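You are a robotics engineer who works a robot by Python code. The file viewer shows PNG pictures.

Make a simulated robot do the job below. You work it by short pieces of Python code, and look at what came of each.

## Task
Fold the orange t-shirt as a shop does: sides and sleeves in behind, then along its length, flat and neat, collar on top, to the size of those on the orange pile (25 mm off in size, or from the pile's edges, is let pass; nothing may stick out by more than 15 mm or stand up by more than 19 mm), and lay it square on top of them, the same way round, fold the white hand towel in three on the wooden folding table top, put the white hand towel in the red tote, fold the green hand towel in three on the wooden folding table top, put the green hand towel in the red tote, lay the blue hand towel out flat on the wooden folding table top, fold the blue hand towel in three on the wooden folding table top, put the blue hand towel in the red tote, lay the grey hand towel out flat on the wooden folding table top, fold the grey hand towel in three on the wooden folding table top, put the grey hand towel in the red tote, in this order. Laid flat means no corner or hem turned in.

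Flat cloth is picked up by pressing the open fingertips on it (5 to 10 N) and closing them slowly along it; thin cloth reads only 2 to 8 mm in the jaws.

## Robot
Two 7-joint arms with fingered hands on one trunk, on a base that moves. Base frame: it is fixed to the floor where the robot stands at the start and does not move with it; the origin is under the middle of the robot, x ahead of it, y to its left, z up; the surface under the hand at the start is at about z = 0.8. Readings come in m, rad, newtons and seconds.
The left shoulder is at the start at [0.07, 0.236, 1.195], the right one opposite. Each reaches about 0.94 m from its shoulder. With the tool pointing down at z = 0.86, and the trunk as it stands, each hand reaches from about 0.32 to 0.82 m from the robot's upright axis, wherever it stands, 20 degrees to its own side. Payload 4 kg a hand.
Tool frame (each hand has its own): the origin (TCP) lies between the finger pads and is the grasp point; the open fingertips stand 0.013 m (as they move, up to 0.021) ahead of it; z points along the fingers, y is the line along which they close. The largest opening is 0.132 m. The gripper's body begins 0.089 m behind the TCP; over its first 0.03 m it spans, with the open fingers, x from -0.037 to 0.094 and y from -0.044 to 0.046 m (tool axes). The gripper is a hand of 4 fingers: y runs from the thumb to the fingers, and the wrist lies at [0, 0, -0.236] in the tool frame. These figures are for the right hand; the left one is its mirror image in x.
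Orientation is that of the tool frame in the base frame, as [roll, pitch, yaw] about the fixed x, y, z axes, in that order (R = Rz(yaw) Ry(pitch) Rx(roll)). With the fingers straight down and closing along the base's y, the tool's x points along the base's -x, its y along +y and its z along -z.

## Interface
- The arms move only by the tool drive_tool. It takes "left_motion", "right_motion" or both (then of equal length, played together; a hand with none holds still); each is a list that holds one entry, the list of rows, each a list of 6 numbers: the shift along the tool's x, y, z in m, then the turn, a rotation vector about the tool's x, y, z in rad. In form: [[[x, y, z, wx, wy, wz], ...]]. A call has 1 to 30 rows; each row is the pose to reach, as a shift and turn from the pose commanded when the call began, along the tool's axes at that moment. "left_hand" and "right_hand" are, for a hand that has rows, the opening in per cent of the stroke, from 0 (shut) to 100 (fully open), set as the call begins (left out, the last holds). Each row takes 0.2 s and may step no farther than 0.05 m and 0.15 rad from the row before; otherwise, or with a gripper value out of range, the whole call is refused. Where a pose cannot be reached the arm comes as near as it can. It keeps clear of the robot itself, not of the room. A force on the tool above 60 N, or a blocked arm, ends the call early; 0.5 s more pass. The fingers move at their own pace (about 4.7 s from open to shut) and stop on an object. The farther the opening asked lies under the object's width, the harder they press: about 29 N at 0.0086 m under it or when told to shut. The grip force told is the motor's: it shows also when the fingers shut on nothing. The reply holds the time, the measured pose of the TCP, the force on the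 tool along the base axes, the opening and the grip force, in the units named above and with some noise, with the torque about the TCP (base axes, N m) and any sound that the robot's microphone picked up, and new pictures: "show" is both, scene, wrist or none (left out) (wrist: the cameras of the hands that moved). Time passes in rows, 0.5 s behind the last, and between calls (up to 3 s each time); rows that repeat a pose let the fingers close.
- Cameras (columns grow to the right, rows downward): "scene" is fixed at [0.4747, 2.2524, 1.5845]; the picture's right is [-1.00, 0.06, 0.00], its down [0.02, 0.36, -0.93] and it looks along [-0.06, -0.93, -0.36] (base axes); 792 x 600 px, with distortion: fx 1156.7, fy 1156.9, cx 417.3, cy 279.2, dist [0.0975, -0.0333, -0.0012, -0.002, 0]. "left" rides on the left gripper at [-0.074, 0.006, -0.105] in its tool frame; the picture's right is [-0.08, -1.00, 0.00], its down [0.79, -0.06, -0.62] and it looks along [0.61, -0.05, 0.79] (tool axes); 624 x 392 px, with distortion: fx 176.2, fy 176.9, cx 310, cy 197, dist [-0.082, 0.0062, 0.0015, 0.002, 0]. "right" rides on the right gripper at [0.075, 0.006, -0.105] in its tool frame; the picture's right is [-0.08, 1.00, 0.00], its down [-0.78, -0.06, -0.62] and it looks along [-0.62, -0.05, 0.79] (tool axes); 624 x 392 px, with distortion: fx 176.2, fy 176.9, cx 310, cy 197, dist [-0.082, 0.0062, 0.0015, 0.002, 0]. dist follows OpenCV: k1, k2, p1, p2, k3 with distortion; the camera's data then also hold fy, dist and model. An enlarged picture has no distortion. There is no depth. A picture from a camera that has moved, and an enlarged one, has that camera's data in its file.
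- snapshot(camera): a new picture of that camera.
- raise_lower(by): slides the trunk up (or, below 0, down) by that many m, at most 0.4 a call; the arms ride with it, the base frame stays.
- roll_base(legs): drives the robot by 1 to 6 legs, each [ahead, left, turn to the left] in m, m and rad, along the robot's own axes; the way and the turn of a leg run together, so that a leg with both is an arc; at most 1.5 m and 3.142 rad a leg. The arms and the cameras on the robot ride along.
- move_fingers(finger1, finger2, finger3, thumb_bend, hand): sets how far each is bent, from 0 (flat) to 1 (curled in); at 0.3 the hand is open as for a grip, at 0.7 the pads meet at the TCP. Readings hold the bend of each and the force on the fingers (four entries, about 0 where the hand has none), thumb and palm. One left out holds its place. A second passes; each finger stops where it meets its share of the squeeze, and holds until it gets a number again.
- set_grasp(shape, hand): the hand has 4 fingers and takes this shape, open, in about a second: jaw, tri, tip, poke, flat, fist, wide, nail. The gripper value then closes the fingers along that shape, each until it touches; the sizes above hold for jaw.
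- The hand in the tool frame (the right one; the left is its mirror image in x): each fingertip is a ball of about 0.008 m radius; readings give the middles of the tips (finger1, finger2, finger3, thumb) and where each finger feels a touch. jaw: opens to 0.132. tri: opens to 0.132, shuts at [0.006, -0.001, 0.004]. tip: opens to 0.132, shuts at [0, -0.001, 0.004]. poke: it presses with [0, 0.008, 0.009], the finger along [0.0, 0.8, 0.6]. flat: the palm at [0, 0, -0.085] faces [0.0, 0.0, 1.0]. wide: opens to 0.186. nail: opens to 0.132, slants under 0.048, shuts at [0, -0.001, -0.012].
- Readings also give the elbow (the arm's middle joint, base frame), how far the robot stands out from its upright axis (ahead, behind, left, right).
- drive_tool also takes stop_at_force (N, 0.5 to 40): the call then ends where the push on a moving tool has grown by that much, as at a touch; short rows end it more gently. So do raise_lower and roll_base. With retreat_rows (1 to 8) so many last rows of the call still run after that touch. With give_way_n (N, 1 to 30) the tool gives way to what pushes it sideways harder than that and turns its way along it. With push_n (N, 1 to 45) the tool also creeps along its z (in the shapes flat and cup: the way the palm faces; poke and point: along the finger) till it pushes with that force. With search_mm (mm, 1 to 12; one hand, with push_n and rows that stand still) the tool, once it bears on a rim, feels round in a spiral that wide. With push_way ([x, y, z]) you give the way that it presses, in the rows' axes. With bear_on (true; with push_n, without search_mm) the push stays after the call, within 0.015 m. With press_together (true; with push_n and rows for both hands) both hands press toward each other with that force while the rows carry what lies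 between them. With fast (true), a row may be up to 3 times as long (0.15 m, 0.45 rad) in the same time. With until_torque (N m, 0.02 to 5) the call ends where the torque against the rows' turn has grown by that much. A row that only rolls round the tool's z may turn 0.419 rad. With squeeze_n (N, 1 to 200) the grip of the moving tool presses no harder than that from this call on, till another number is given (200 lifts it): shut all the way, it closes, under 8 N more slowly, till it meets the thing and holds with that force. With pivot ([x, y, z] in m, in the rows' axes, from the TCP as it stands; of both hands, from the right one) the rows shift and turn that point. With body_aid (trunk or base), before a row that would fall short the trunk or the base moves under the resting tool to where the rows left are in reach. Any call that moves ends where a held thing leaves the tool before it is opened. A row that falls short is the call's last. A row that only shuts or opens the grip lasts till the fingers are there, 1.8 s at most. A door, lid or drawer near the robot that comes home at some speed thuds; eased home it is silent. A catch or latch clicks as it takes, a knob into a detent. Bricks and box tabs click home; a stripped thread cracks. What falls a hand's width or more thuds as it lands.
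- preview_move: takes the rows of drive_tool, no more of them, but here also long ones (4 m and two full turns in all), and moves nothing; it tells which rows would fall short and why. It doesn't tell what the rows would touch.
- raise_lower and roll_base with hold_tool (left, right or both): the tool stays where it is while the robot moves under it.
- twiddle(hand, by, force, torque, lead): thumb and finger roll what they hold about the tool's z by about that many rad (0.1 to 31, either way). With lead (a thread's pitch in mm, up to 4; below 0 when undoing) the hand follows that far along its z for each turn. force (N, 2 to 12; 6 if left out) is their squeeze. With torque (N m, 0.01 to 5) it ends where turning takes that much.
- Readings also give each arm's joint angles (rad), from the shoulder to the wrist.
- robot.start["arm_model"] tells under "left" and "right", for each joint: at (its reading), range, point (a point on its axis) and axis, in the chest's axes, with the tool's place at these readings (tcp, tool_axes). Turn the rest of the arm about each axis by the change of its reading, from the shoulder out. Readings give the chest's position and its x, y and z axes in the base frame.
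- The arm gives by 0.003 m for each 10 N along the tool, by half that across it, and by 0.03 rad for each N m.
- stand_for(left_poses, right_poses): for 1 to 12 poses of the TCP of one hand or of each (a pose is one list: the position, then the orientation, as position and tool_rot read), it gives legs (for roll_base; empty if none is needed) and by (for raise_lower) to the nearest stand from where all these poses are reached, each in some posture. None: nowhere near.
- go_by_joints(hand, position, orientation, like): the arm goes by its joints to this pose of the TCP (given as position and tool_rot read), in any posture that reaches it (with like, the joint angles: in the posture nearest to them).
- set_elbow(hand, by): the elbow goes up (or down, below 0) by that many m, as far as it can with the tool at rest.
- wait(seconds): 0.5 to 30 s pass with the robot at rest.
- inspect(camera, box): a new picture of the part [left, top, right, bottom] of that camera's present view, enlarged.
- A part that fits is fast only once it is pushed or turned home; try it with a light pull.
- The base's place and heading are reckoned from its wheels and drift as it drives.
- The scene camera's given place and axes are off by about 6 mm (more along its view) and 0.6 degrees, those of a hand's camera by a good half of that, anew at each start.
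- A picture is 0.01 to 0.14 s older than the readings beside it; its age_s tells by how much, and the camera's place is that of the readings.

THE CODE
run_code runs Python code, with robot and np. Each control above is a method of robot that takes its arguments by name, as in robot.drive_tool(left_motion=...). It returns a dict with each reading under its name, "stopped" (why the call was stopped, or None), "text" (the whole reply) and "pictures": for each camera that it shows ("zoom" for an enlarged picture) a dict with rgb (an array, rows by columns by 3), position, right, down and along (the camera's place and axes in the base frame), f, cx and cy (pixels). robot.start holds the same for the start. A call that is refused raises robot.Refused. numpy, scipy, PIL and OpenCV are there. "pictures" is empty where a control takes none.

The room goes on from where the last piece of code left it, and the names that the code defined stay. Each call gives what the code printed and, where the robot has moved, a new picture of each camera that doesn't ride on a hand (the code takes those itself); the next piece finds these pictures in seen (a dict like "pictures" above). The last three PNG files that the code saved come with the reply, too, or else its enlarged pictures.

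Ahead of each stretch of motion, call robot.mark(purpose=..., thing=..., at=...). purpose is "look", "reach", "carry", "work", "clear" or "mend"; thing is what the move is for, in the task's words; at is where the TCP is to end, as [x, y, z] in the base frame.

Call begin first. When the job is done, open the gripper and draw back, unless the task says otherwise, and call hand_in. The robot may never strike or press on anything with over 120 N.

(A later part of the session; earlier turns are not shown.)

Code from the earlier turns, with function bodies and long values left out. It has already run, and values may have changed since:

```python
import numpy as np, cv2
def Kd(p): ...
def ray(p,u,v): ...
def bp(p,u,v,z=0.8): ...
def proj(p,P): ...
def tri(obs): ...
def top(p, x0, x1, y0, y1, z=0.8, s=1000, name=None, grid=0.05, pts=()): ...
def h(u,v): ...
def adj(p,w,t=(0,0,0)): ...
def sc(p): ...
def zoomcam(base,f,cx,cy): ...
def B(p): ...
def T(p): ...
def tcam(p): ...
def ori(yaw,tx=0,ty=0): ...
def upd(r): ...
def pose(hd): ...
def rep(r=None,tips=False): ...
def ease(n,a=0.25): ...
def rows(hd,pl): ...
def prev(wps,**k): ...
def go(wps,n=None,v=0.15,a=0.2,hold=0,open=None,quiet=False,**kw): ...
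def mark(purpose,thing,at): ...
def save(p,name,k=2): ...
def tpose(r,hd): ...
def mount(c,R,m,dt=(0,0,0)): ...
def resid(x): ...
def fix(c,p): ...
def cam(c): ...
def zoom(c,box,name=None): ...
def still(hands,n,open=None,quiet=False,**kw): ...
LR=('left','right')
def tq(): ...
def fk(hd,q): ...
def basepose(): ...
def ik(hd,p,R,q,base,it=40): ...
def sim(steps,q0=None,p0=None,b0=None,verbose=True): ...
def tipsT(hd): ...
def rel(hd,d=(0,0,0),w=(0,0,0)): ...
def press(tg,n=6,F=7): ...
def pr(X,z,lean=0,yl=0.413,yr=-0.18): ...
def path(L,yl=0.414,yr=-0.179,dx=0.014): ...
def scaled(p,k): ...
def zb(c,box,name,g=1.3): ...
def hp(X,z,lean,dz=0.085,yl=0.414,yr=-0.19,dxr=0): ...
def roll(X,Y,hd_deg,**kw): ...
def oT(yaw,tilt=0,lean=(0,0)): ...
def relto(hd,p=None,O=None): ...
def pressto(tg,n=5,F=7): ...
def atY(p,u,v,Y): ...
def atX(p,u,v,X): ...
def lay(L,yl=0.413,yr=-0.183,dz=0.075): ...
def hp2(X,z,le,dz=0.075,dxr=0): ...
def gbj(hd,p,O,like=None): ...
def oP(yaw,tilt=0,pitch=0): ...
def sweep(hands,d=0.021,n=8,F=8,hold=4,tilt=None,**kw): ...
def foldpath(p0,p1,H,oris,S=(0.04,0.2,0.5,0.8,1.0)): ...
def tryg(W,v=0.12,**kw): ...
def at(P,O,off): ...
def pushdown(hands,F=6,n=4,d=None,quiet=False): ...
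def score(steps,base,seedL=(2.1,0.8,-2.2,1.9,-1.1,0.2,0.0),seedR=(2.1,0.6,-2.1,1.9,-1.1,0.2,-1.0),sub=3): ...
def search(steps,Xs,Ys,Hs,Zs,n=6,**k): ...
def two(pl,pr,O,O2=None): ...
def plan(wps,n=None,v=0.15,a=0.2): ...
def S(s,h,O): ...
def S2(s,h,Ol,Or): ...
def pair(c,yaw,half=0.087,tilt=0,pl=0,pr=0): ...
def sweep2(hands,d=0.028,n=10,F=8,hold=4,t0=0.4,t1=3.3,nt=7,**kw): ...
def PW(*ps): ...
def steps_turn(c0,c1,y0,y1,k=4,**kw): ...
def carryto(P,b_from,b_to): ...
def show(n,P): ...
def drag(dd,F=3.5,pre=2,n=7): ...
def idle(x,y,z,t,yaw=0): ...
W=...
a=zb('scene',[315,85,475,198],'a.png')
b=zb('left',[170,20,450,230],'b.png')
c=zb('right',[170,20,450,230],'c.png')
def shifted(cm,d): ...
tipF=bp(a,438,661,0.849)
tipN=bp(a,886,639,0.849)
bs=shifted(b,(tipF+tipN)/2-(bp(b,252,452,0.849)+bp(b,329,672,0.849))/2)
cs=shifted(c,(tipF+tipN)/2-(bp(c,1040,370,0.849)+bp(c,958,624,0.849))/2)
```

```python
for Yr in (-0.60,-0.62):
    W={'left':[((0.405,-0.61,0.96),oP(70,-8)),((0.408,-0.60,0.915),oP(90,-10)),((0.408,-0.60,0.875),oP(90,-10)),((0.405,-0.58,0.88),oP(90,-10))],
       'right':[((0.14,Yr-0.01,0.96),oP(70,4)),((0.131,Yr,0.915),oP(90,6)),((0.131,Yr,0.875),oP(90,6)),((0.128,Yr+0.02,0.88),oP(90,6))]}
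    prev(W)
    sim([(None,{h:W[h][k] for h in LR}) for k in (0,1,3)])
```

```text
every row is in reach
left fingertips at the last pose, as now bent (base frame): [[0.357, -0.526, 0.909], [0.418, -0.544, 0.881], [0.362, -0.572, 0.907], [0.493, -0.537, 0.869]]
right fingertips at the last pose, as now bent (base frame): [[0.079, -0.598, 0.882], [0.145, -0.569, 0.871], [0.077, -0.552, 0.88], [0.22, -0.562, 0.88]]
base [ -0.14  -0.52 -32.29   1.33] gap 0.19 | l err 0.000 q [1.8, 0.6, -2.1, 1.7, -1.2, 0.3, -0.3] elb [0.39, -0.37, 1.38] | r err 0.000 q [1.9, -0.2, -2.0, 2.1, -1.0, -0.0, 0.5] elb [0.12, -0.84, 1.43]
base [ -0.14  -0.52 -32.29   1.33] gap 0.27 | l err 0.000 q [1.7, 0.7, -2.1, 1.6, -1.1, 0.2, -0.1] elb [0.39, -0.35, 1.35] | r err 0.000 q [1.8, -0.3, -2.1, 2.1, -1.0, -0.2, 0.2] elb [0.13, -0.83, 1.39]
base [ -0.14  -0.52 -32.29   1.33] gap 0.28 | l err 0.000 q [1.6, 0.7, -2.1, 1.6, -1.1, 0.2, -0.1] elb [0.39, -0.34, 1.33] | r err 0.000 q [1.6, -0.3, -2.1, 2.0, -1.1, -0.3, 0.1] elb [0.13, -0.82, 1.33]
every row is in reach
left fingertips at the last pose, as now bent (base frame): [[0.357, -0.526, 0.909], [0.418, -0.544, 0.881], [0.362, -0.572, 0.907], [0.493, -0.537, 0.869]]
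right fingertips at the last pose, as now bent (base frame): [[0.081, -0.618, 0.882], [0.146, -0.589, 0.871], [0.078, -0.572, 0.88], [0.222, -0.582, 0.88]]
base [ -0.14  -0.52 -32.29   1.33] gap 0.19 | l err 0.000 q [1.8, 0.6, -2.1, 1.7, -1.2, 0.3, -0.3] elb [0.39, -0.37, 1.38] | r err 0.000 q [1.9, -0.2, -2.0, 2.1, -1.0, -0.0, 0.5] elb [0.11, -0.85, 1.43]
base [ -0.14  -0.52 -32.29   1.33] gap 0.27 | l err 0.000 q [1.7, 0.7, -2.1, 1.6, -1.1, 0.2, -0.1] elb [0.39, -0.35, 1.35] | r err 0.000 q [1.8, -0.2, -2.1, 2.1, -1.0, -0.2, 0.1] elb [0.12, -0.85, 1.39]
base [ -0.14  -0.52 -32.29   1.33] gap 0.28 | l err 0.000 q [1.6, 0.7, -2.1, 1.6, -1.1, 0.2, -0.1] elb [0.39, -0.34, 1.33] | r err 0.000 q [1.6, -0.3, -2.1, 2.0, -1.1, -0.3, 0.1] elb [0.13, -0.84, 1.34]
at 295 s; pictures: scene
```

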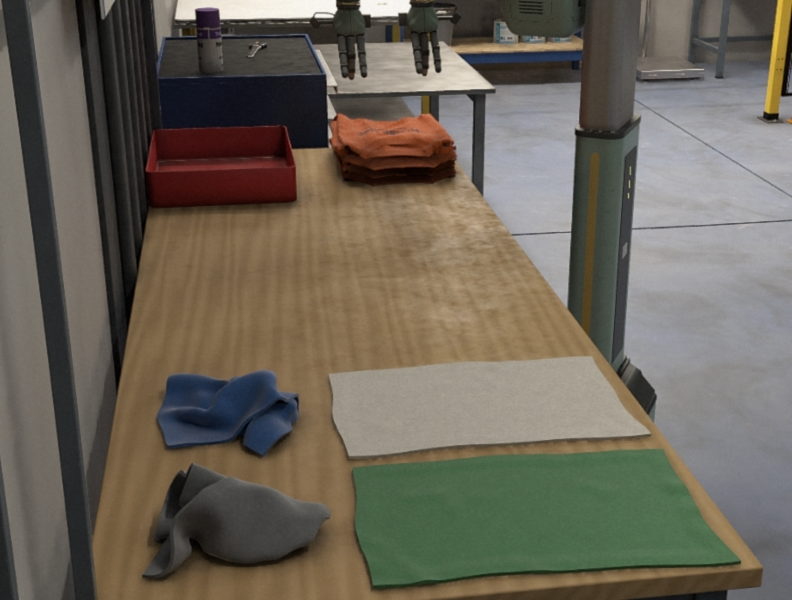

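```python
mark('reach','orange t-shirt',[0.408,-0.595,0.875])
W={'left':[((0.405,-0.605,0.96),oP(70,-8)),((0.408,-0.595,0.915),oP(90,-10))],'right':[((0.14,-0.61,0.96),oP(70,4)),((0.131,-0.60,0.915),oP(90,6))]}
r=tryg(W,v=0.12,a=0.4,open=25)
a=zb('scene',[315,85,475,198],'a.png');b=zb('left',[215,70,405,230],'b.png');c=zb('right',[215,70,405,230],'c.png')
for hd in LR: print(hd,np.round(tipsT(hd),3).tolist())
```

```text
t 301.8 stopped None base [-0.0905, -0.5346, -0.472] chest z 1.3282
  left [ 0.4078 -0.5949  0.9152] z [-0.17  0.   -0.98] y [-0.98  0.    0.17] F [-0.1  0.1  0.4] w 0.0337 g 0.1 ff [0.0, 0.0, 0.0, 0.1, 0.0, 0.1] q [ 1.65  0.7  -2.02  1.66 -1.18  0.2  -0.06] elb [ 0.39 -0.34  1.34]
  right [ 0.1316 -0.5995  0.9152] z [ 0.1  -0.   -0.99] y [-0.99  0.   -0.1 ] F [0.2 0.4 0.4] w 0.0328 g 0.0 ff [0.1, 0.1, 0.0, 0.0, 0.1, 0.1] q [ 1.75 -0.25 -2.04  2.11 -1.06 -0.2   0.16] elb [ 0.13 -0.84  1.37]
left [[0.31, -0.571, 0.943], [0.384, -0.595, 0.914], [0.309, -0.618, 0.944], [0.433, -0.595, 0.907]]
right [[0.028, -0.622, 0.917], [0.108, -0.599, 0.908], [0.028, -0.576, 0.917], [0.158, -0.599, 0.913]]
at 302 s; pictures: scene, a.png, b.png, c.png
```

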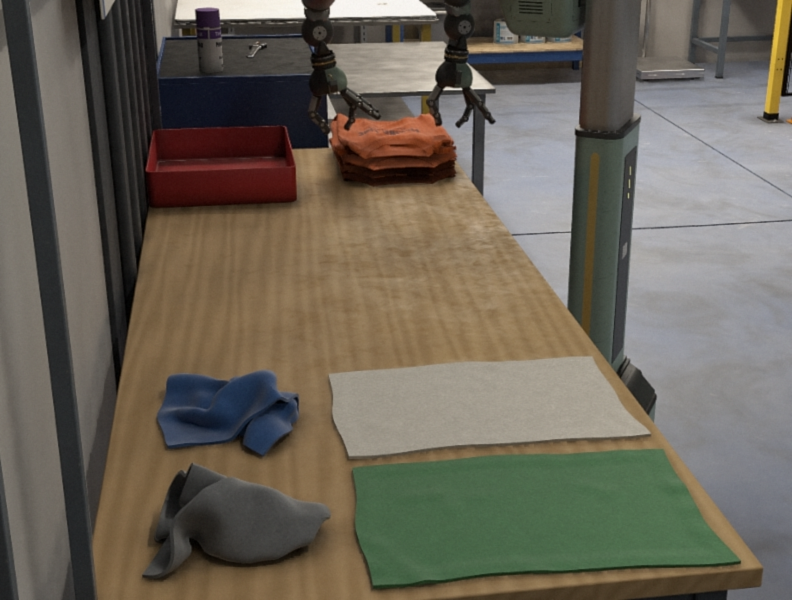

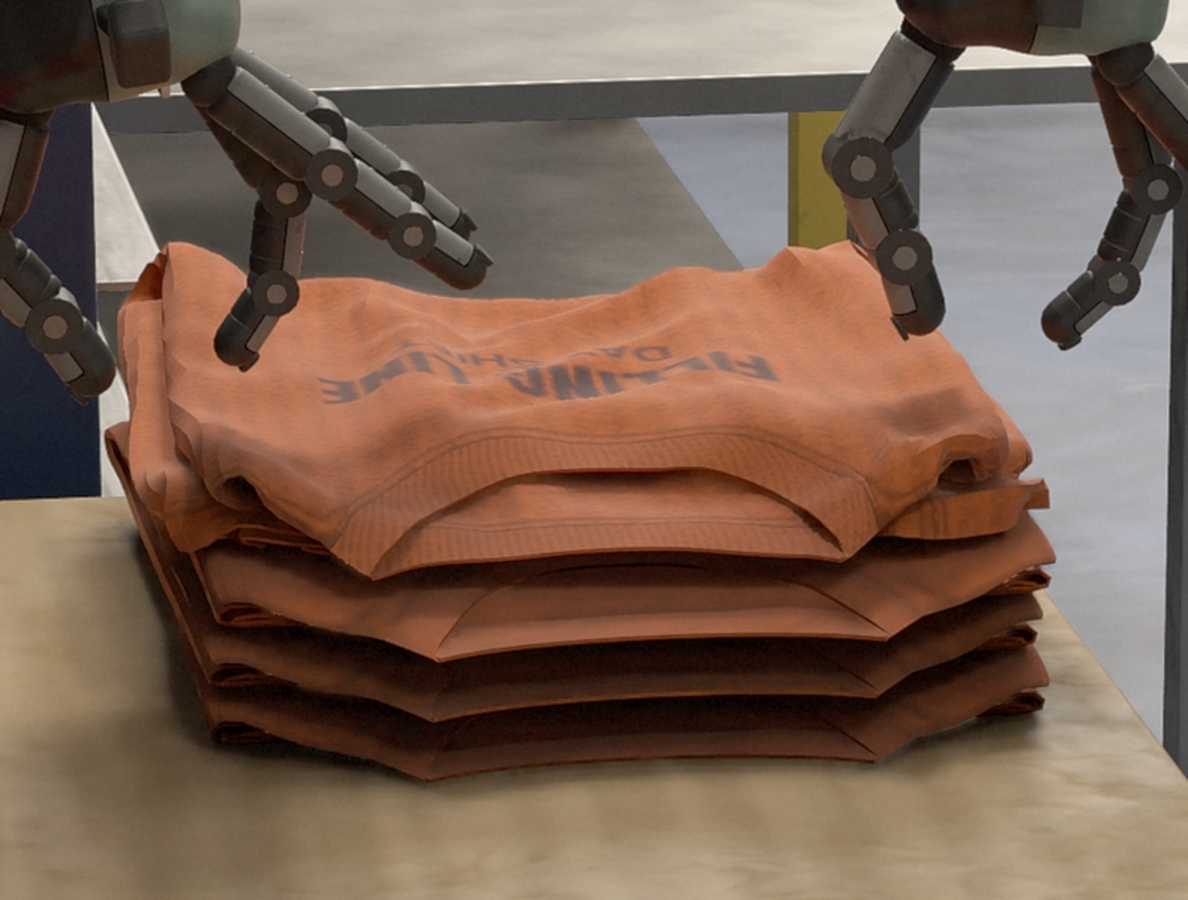

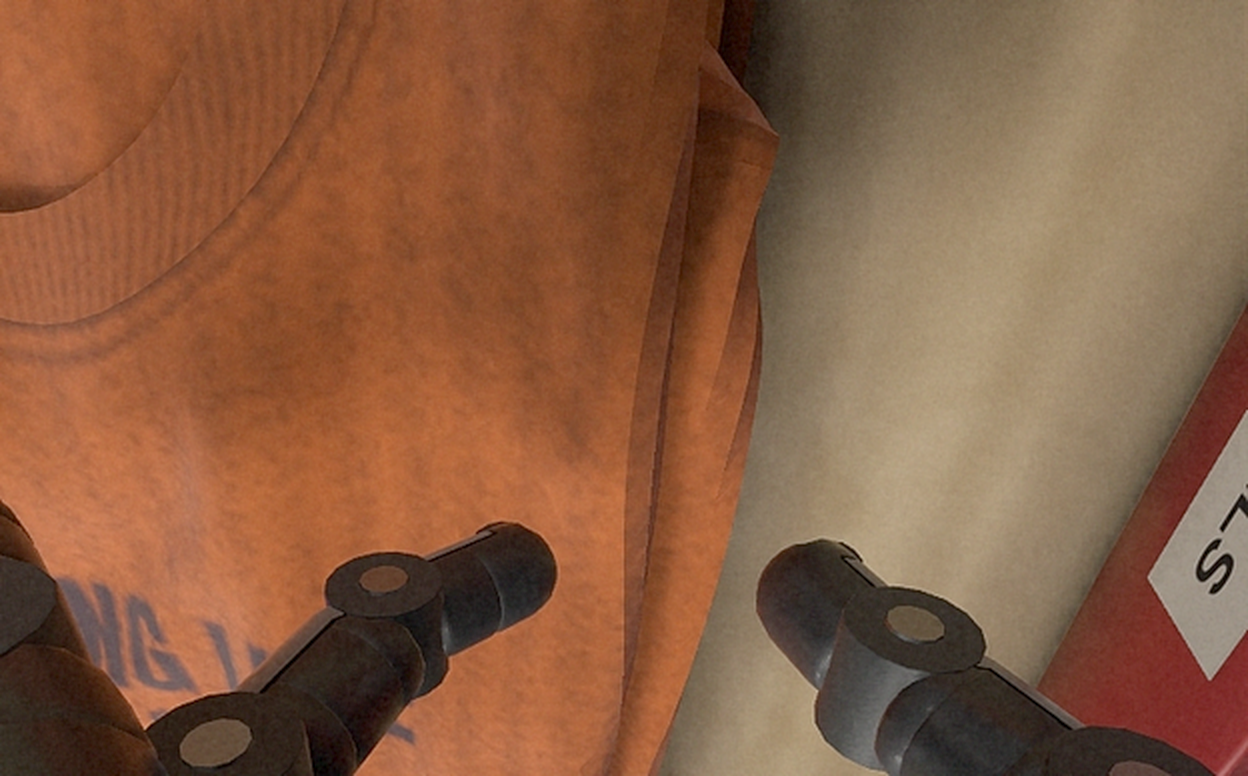

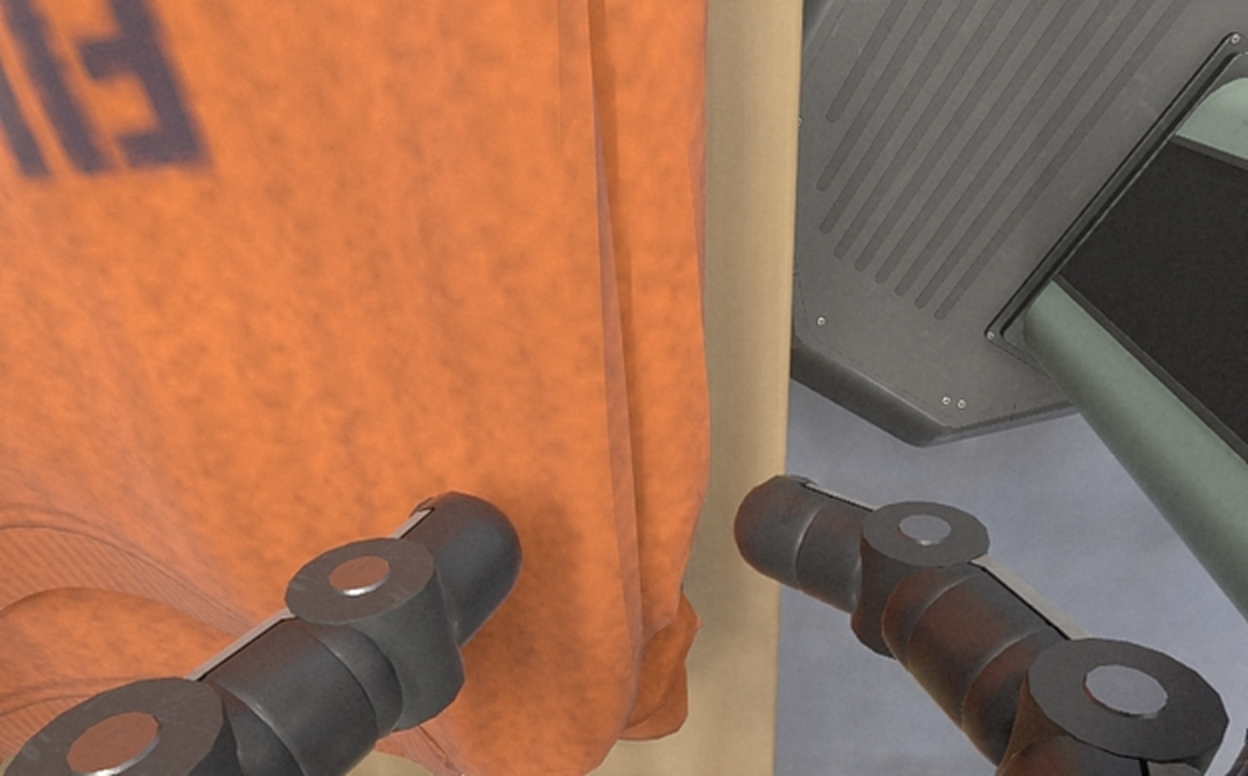

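```python
print('L hem',[bp(b,u,v,0.874).round(3).tolist() for u,v in [(762,330),(750,430),(728,540)]],'top',[bp(b,u,v,0.885).round(3).tolist() for u,v in [(668,350),(655,520)]])
print('R hem',[bp(c,u,v,0.874).round(3).tolist() for u,v in [(703,250),(710,430),(690,540)]],'top',[bp(c,u,v,0.885).round(3).tolist() for u,v in [(620,300),(637,520)]])
```

```text
L hem [[0.418, -0.564, 0.874], [0.419, -0.582, 0.874], [0.419, -0.607, 0.874]] top [[0.403, -0.566, 0.885], [0.404, -0.599, 0.885]]
R hem [[0.121, -0.632, 0.874], [0.121, -0.6, 0.874], [0.125, -0.575, 0.874]] top [[0.134, -0.628, 0.885], [0.135, -0.587, 0.885]]
at 302 s; pictures: none, as the robot has not moved
```

```python
r=tryg({'left':[((0.409,-0.595,0.876),oP(90,-10))],'right':[((0.1305,-0.60,0.874),oP(90,7))]},v=0.06)
still(LR,6,open=0)
a=zb('scene',[315,85,475,198],'a.png');b=zb('left',[215,110,405,250],'b.png');c=zb('right',[215,105,405,245],'c.png')
```

```text
t 303.2 stopped None base [-0.0905, -0.5346, -0.472] chest z 1.3279
  left [ 0.4087 -0.5949  0.8778] z [-0.17  0.   -0.98] y [-0.98  0.    0.17] F [0.1 0.1 3.5] w 0.0341 g 0.0 ff [0.0, 0.0, 0.1, 0.0, 0.0, 0.0] q [ 1.58  0.67 -2.04  1.6  -1.13  0.17 -0.09] elb [ 0.39 -0.35  1.32]
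  right [ 0.1312 -0.5996  0.8757] z [ 0.13  0.   -0.99] y [-0.99 -0.   -0.13] F [0.5 1.1 3.8] w 0.0328 g 0.0 ff [0.1, 0.0, 0.0, 0.1, 0.0, 0.1] q [ 1.57 -0.22 -2.07  2.05 -1.13 -0.35  0.09] elb [ 0.13 -0.85  1.31]
t 307.2 stopped None base [-0.0905, -0.5346, -0.472] chest z 1.3278
  left [ 0.4078 -0.5954  0.8771] z [-0.18  0.   -0.98] y [-0.98  0.    0.18] F [-1.2  0.4  3.4] w 0.009 g 29.2 ff [0.0, 0.0, 0.0, 0.0, 0.0, 0.0] q [ 1.58  0.67 -2.04  1.6  -1.12  0.17 -0.09] elb [ 0.39 -0.35  1.32]
  right [ 0.1316 -0.6     0.8753] z [ 0.13 -0.   -0.99] y [-0.99  0.   -0.13] F [ 1.2 -0.2  5.1] w 0.0053 g 28.7 ff [0.1, 0.0, 0.0, 0.0, 0.0, 0.0] q [ 1.57 -0.22 -2.07  2.04 -1.14 -0.35  0.09] elb [ 0.13 -0.85  1.31]
at 308 s; pictures: scene, a.png, b.png, c.png
```

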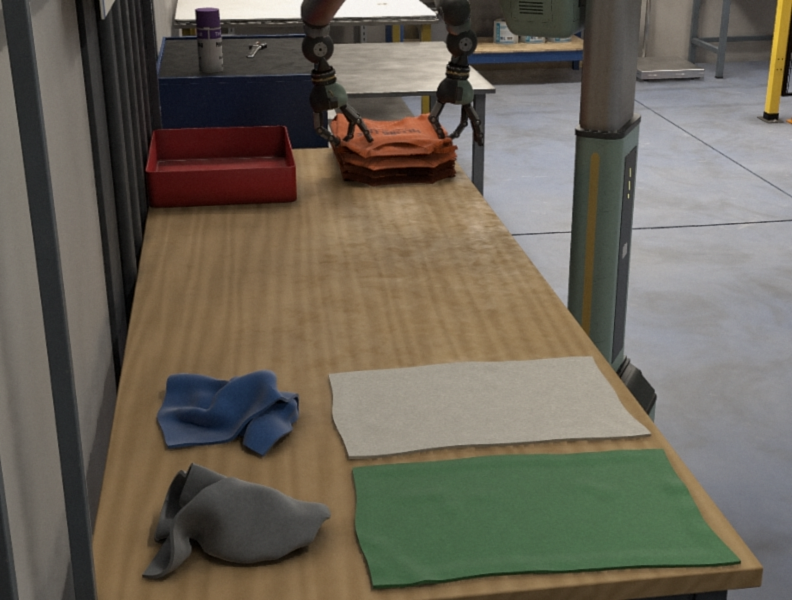

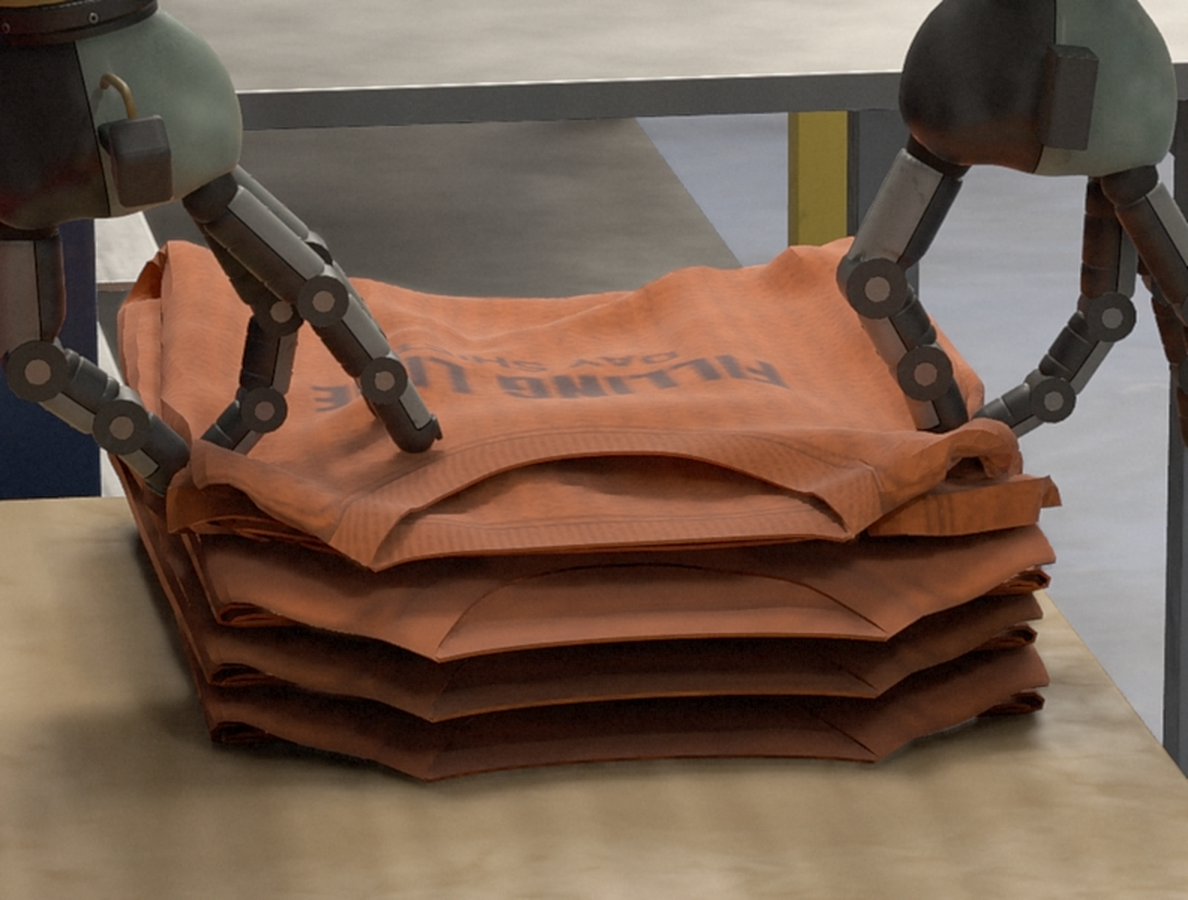

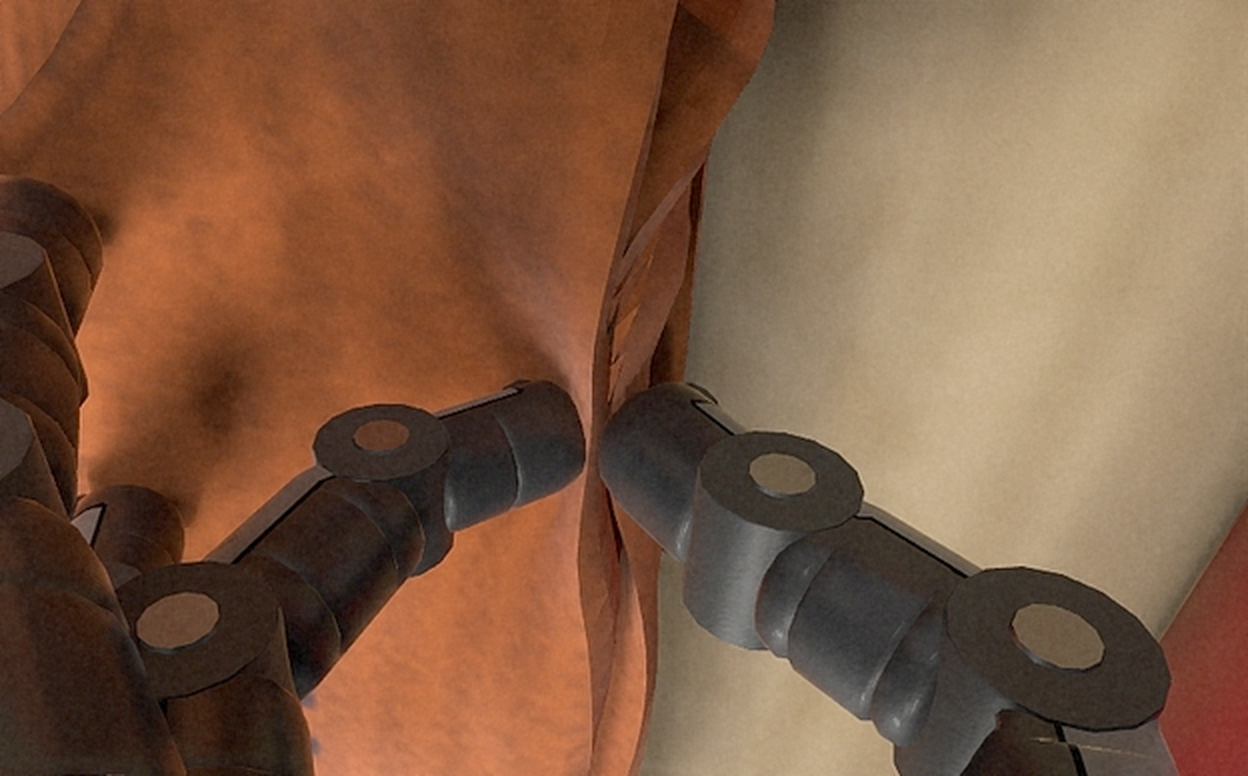

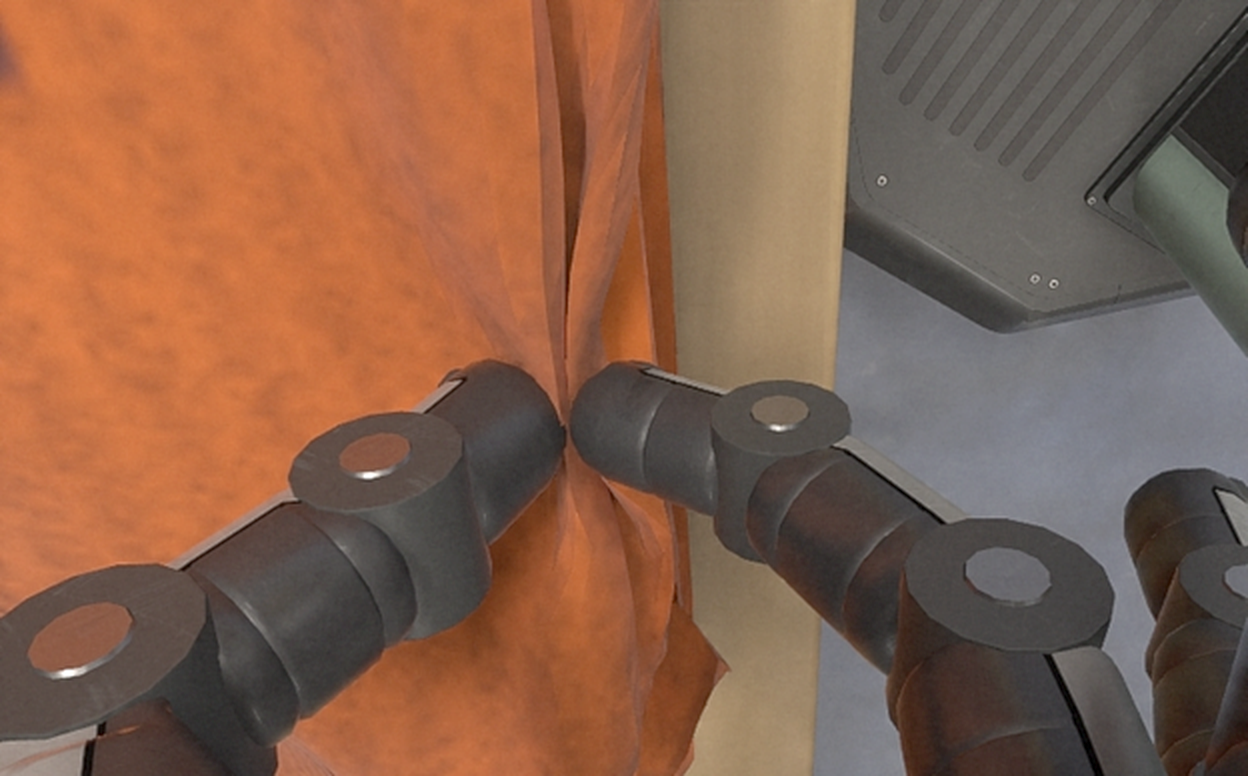

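```python
mark('carry','orange t-shirt',[0.406,-0.576,0.882])
r=tryg({'left':[((0.408,-0.594,0.885),oP(90,-12)),((0.406,-0.576,0.884),oP(90,-12))],'right':[((0.1305,-0.599,0.883),oP(90,7)),((0.129,-0.580,0.882),oP(90,7))]},n=6)
a=zb('scene',[315,85,475,198],'a.png');b=zb('left',None,'b.png');c=zb('right',None,'c.png')
```

```text
t 310.0 stopped None base [-0.0905, -0.5346, -0.472] chest z 1.3274
  left [ 0.4063 -0.5755  0.8832] z [-0.21 -0.   -0.98] y [-0.98 -0.    0.21] F [-0.1 -0.5  0.4] w 0.0088 g 29.2 ff [0.0, 0.1, 0.0, 0.0, 0.1, 0.0] q [ 1.59  0.74 -2.04  1.63 -1.13  0.19 -0.12] elb [ 0.39 -0.33  1.32]
  right [ 0.1277 -0.5799  0.8813] z [ 0.12  0.   -0.99] y [-0.99 -0.   -0.12] F [ 0.6 -0.7  1. ] w 0.0053 g 29.4 ff [0.0, 0.0, 0.1, 0.0, 0.1, 0.1] q [ 1.57 -0.28 -2.04  2.03 -1.16 -0.33  0.14] elb [ 0.14 -0.83  1.31]
at 313 s; pictures: scene, a.png, b.png, c.png
```

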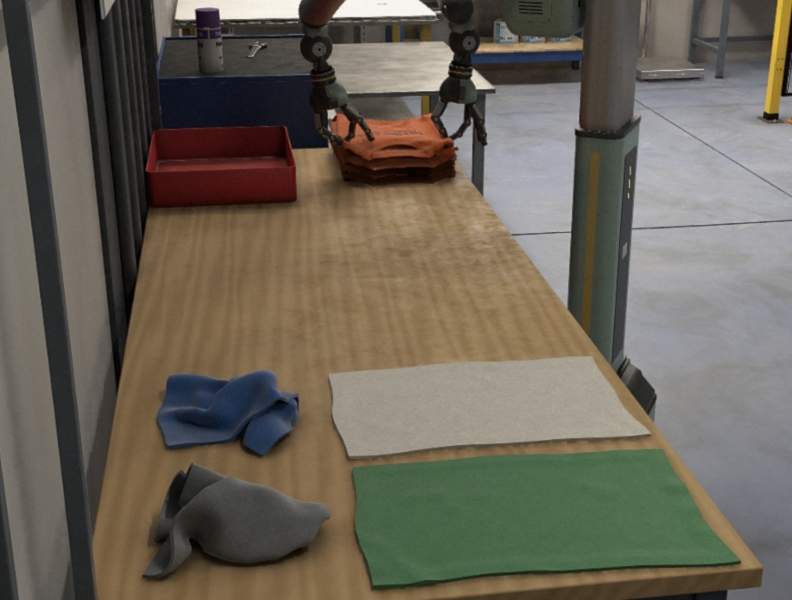

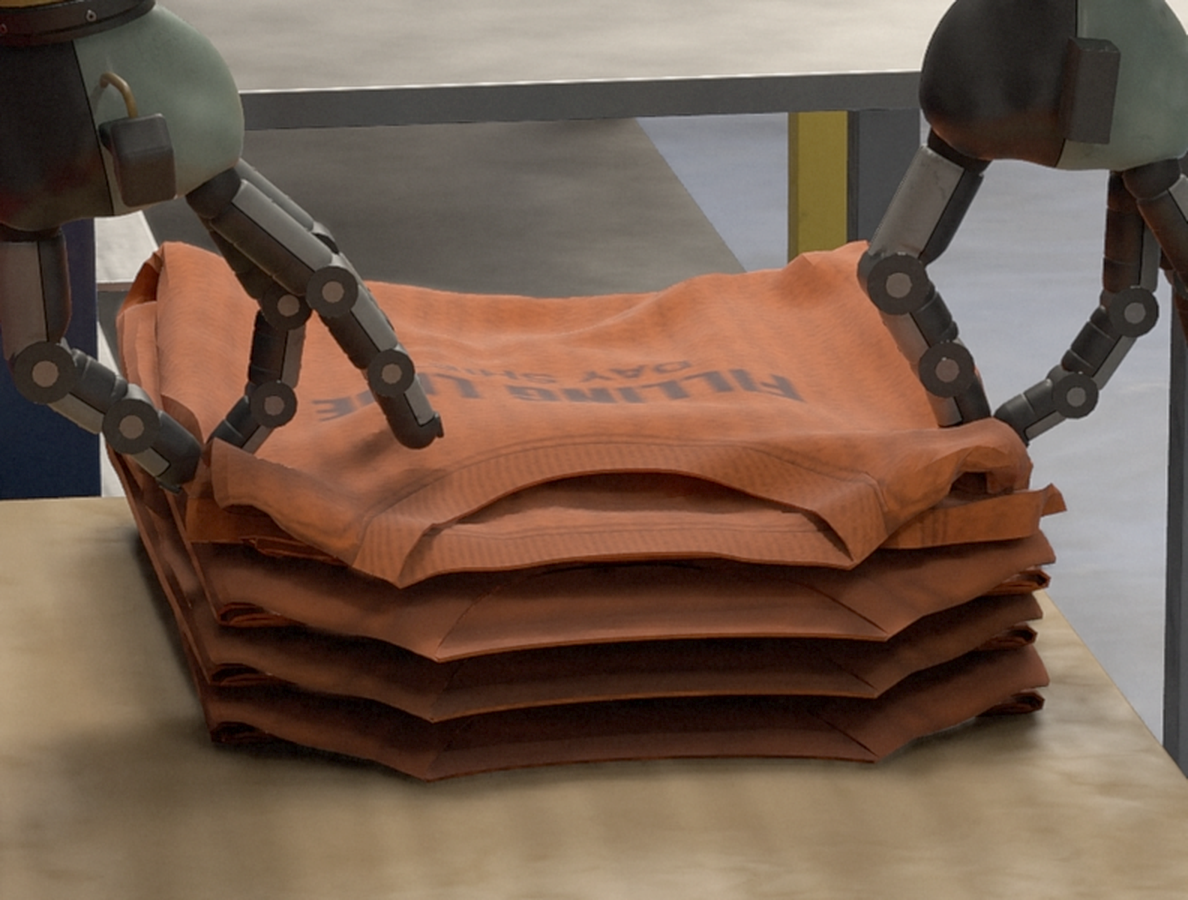

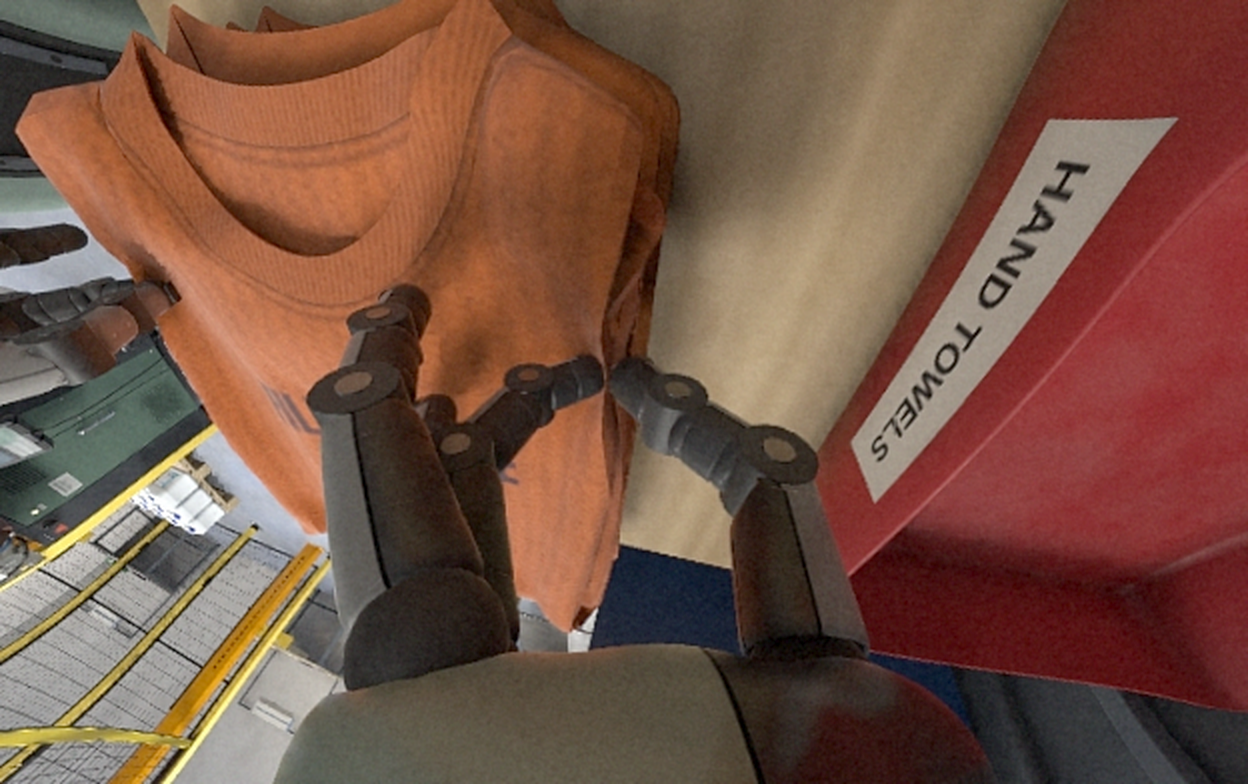

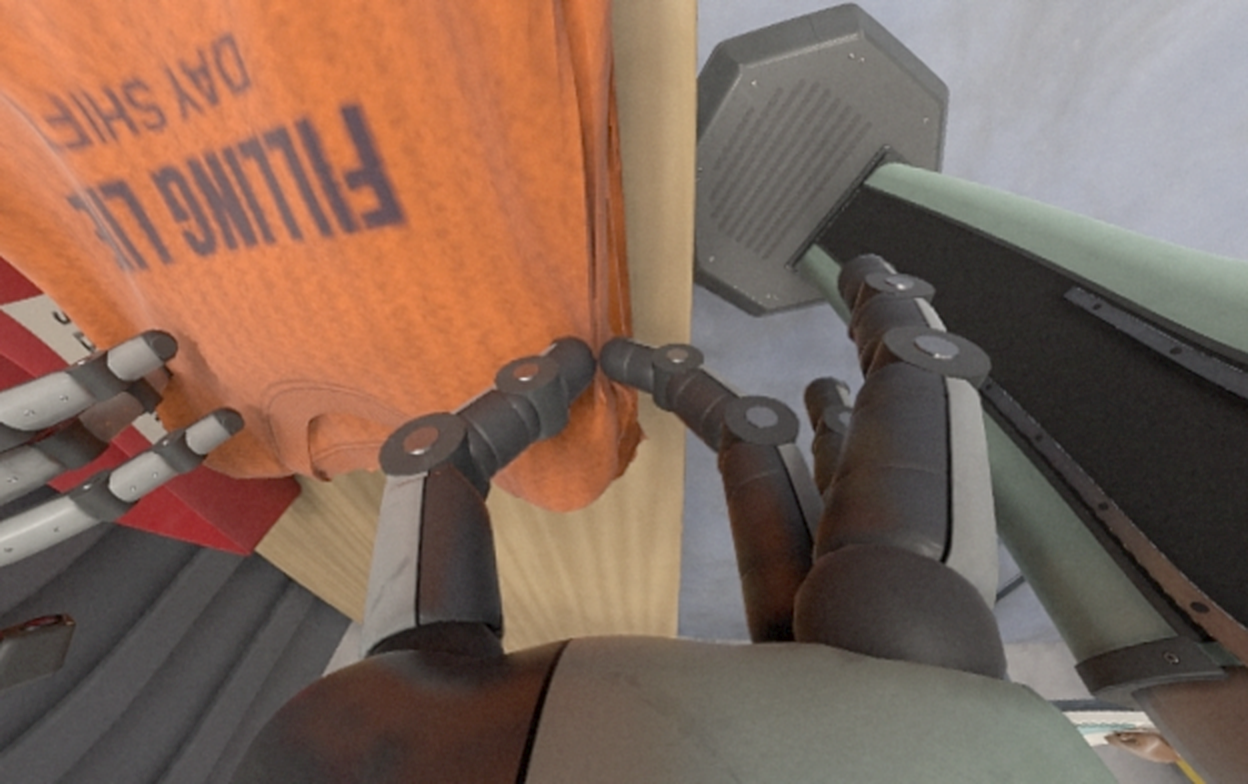

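```python
mark('clear','orange t-shirt',[0.39,-0.60,1.03])
still(LR,3,open=18,quiet=True)
r=tryg({'left':[((0.406,-0.576,0.92),oP(90,-12)),((0.39,-0.60,1.04),oP(90,0))],'right':[((0.129,-0.58,0.92),oP(90,7)),((0.19,-0.62,1.04),oP(90,0))]},v=0.13,open=30)
a=zb('scene',[315,85,475,198],'a.png');b=zb('left',[150,20,390,240],'b.png');c=zb('right',[170,20,410,240],'c.png')
```

```text
t 318.1 stopped None base [-0.0905, -0.5346, -0.472] chest z 1.3292
  left [ 0.3899 -0.6006  1.0394] z [-0.01  0.   -1.  ] y [-1.   -0.01  0.01] F [0.3 0.3 0.4] w 0.0389 g 0.0 ff [0.0, 0.1, 0.0, 0.1, 0.1, 0.0] q [ 1.98  0.71 -2.05  1.97 -1.27  0.21  0.21] elb [ 0.38 -0.33  1.43]
  right [ 0.19   -0.6211  1.0388] z [-0.  0. -1.] y [-1.  0.  0.] F [0.4 0.7 0.4] w 0.0398 g 0.1 ff [0.0, 0.0, 0.0, 0.1, 0.0, 0.0] q [ 1.95 -0.09 -1.8   1.99 -1.17  0.24 -0.04] elb [ 0.1  -0.88  1.45]
at 318 s; pictures: scene, a.png, b.png, c.png
```

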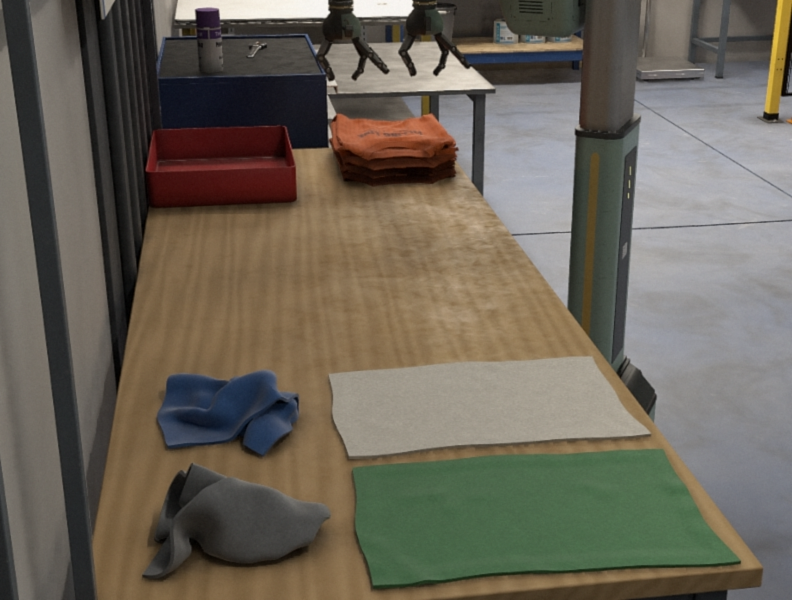

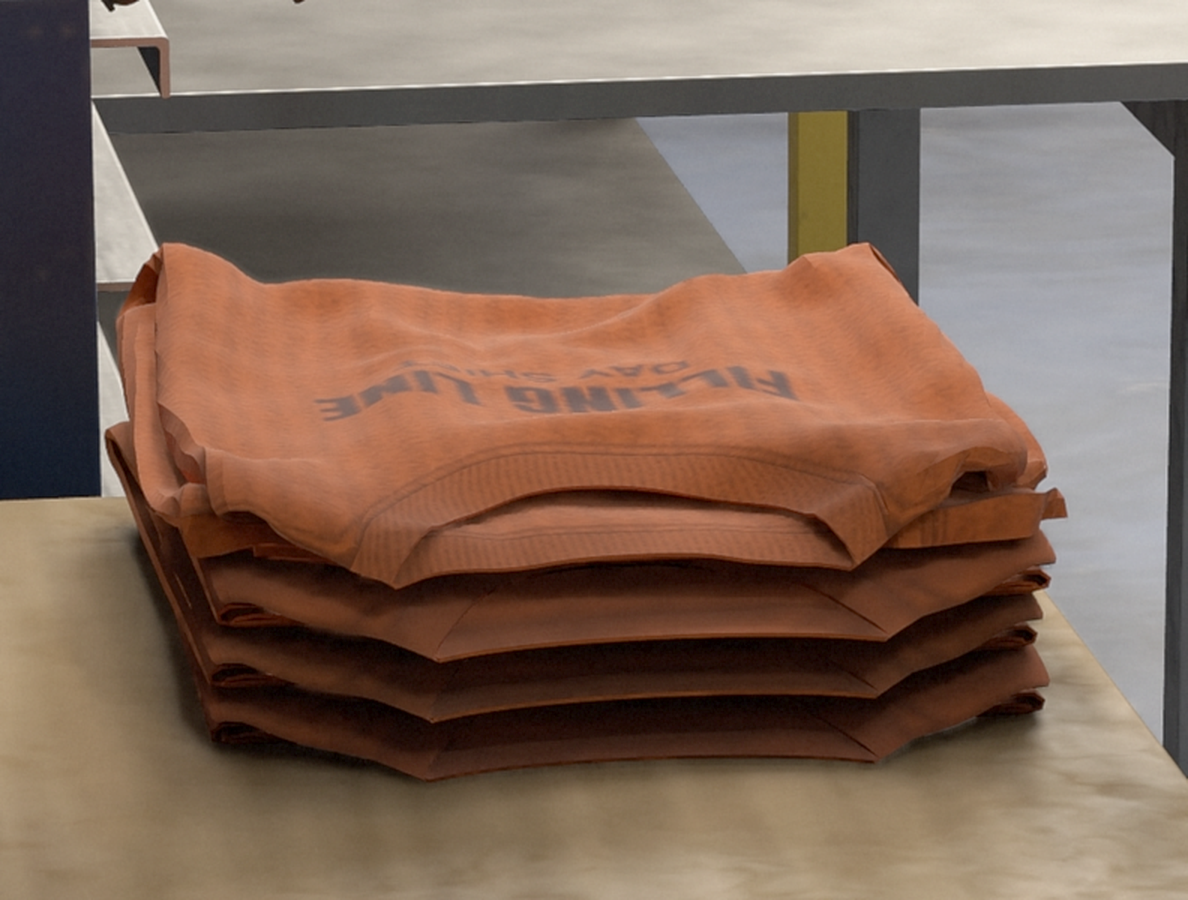

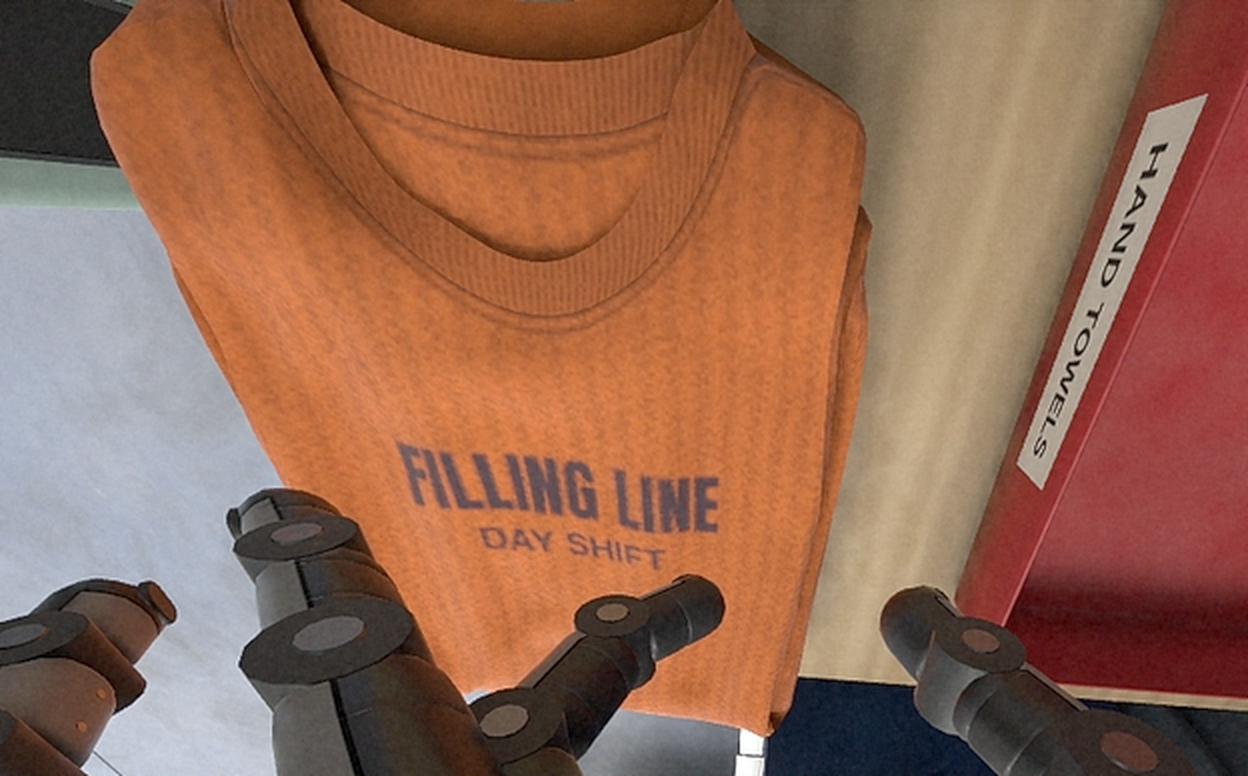

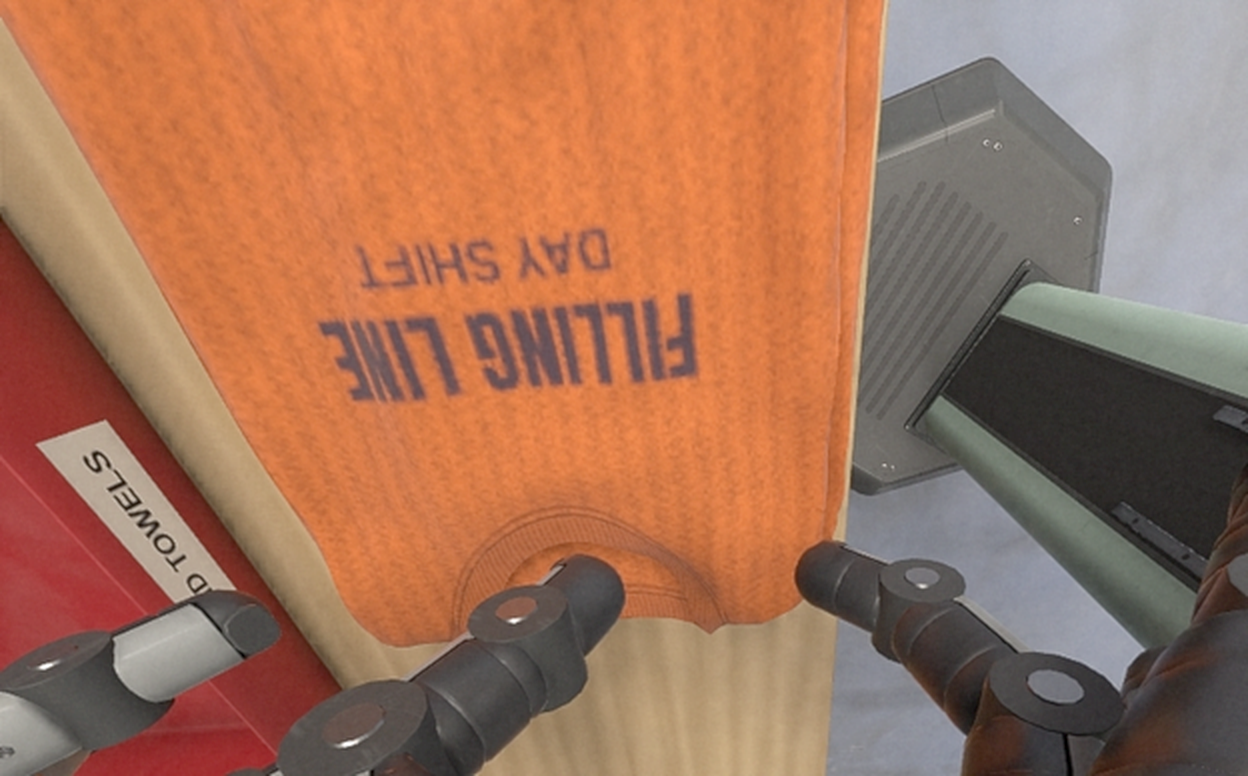

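```python
bf=zb('left',None,'b.png');cf=zb('right',None,'c.png')
im1=top(bf,0.09,0.45,-0.86,-0.42,z=0.872,s=2200,name='a.png')
```

```text
at 318 s; pictures: b.png, c.png, a.png
```

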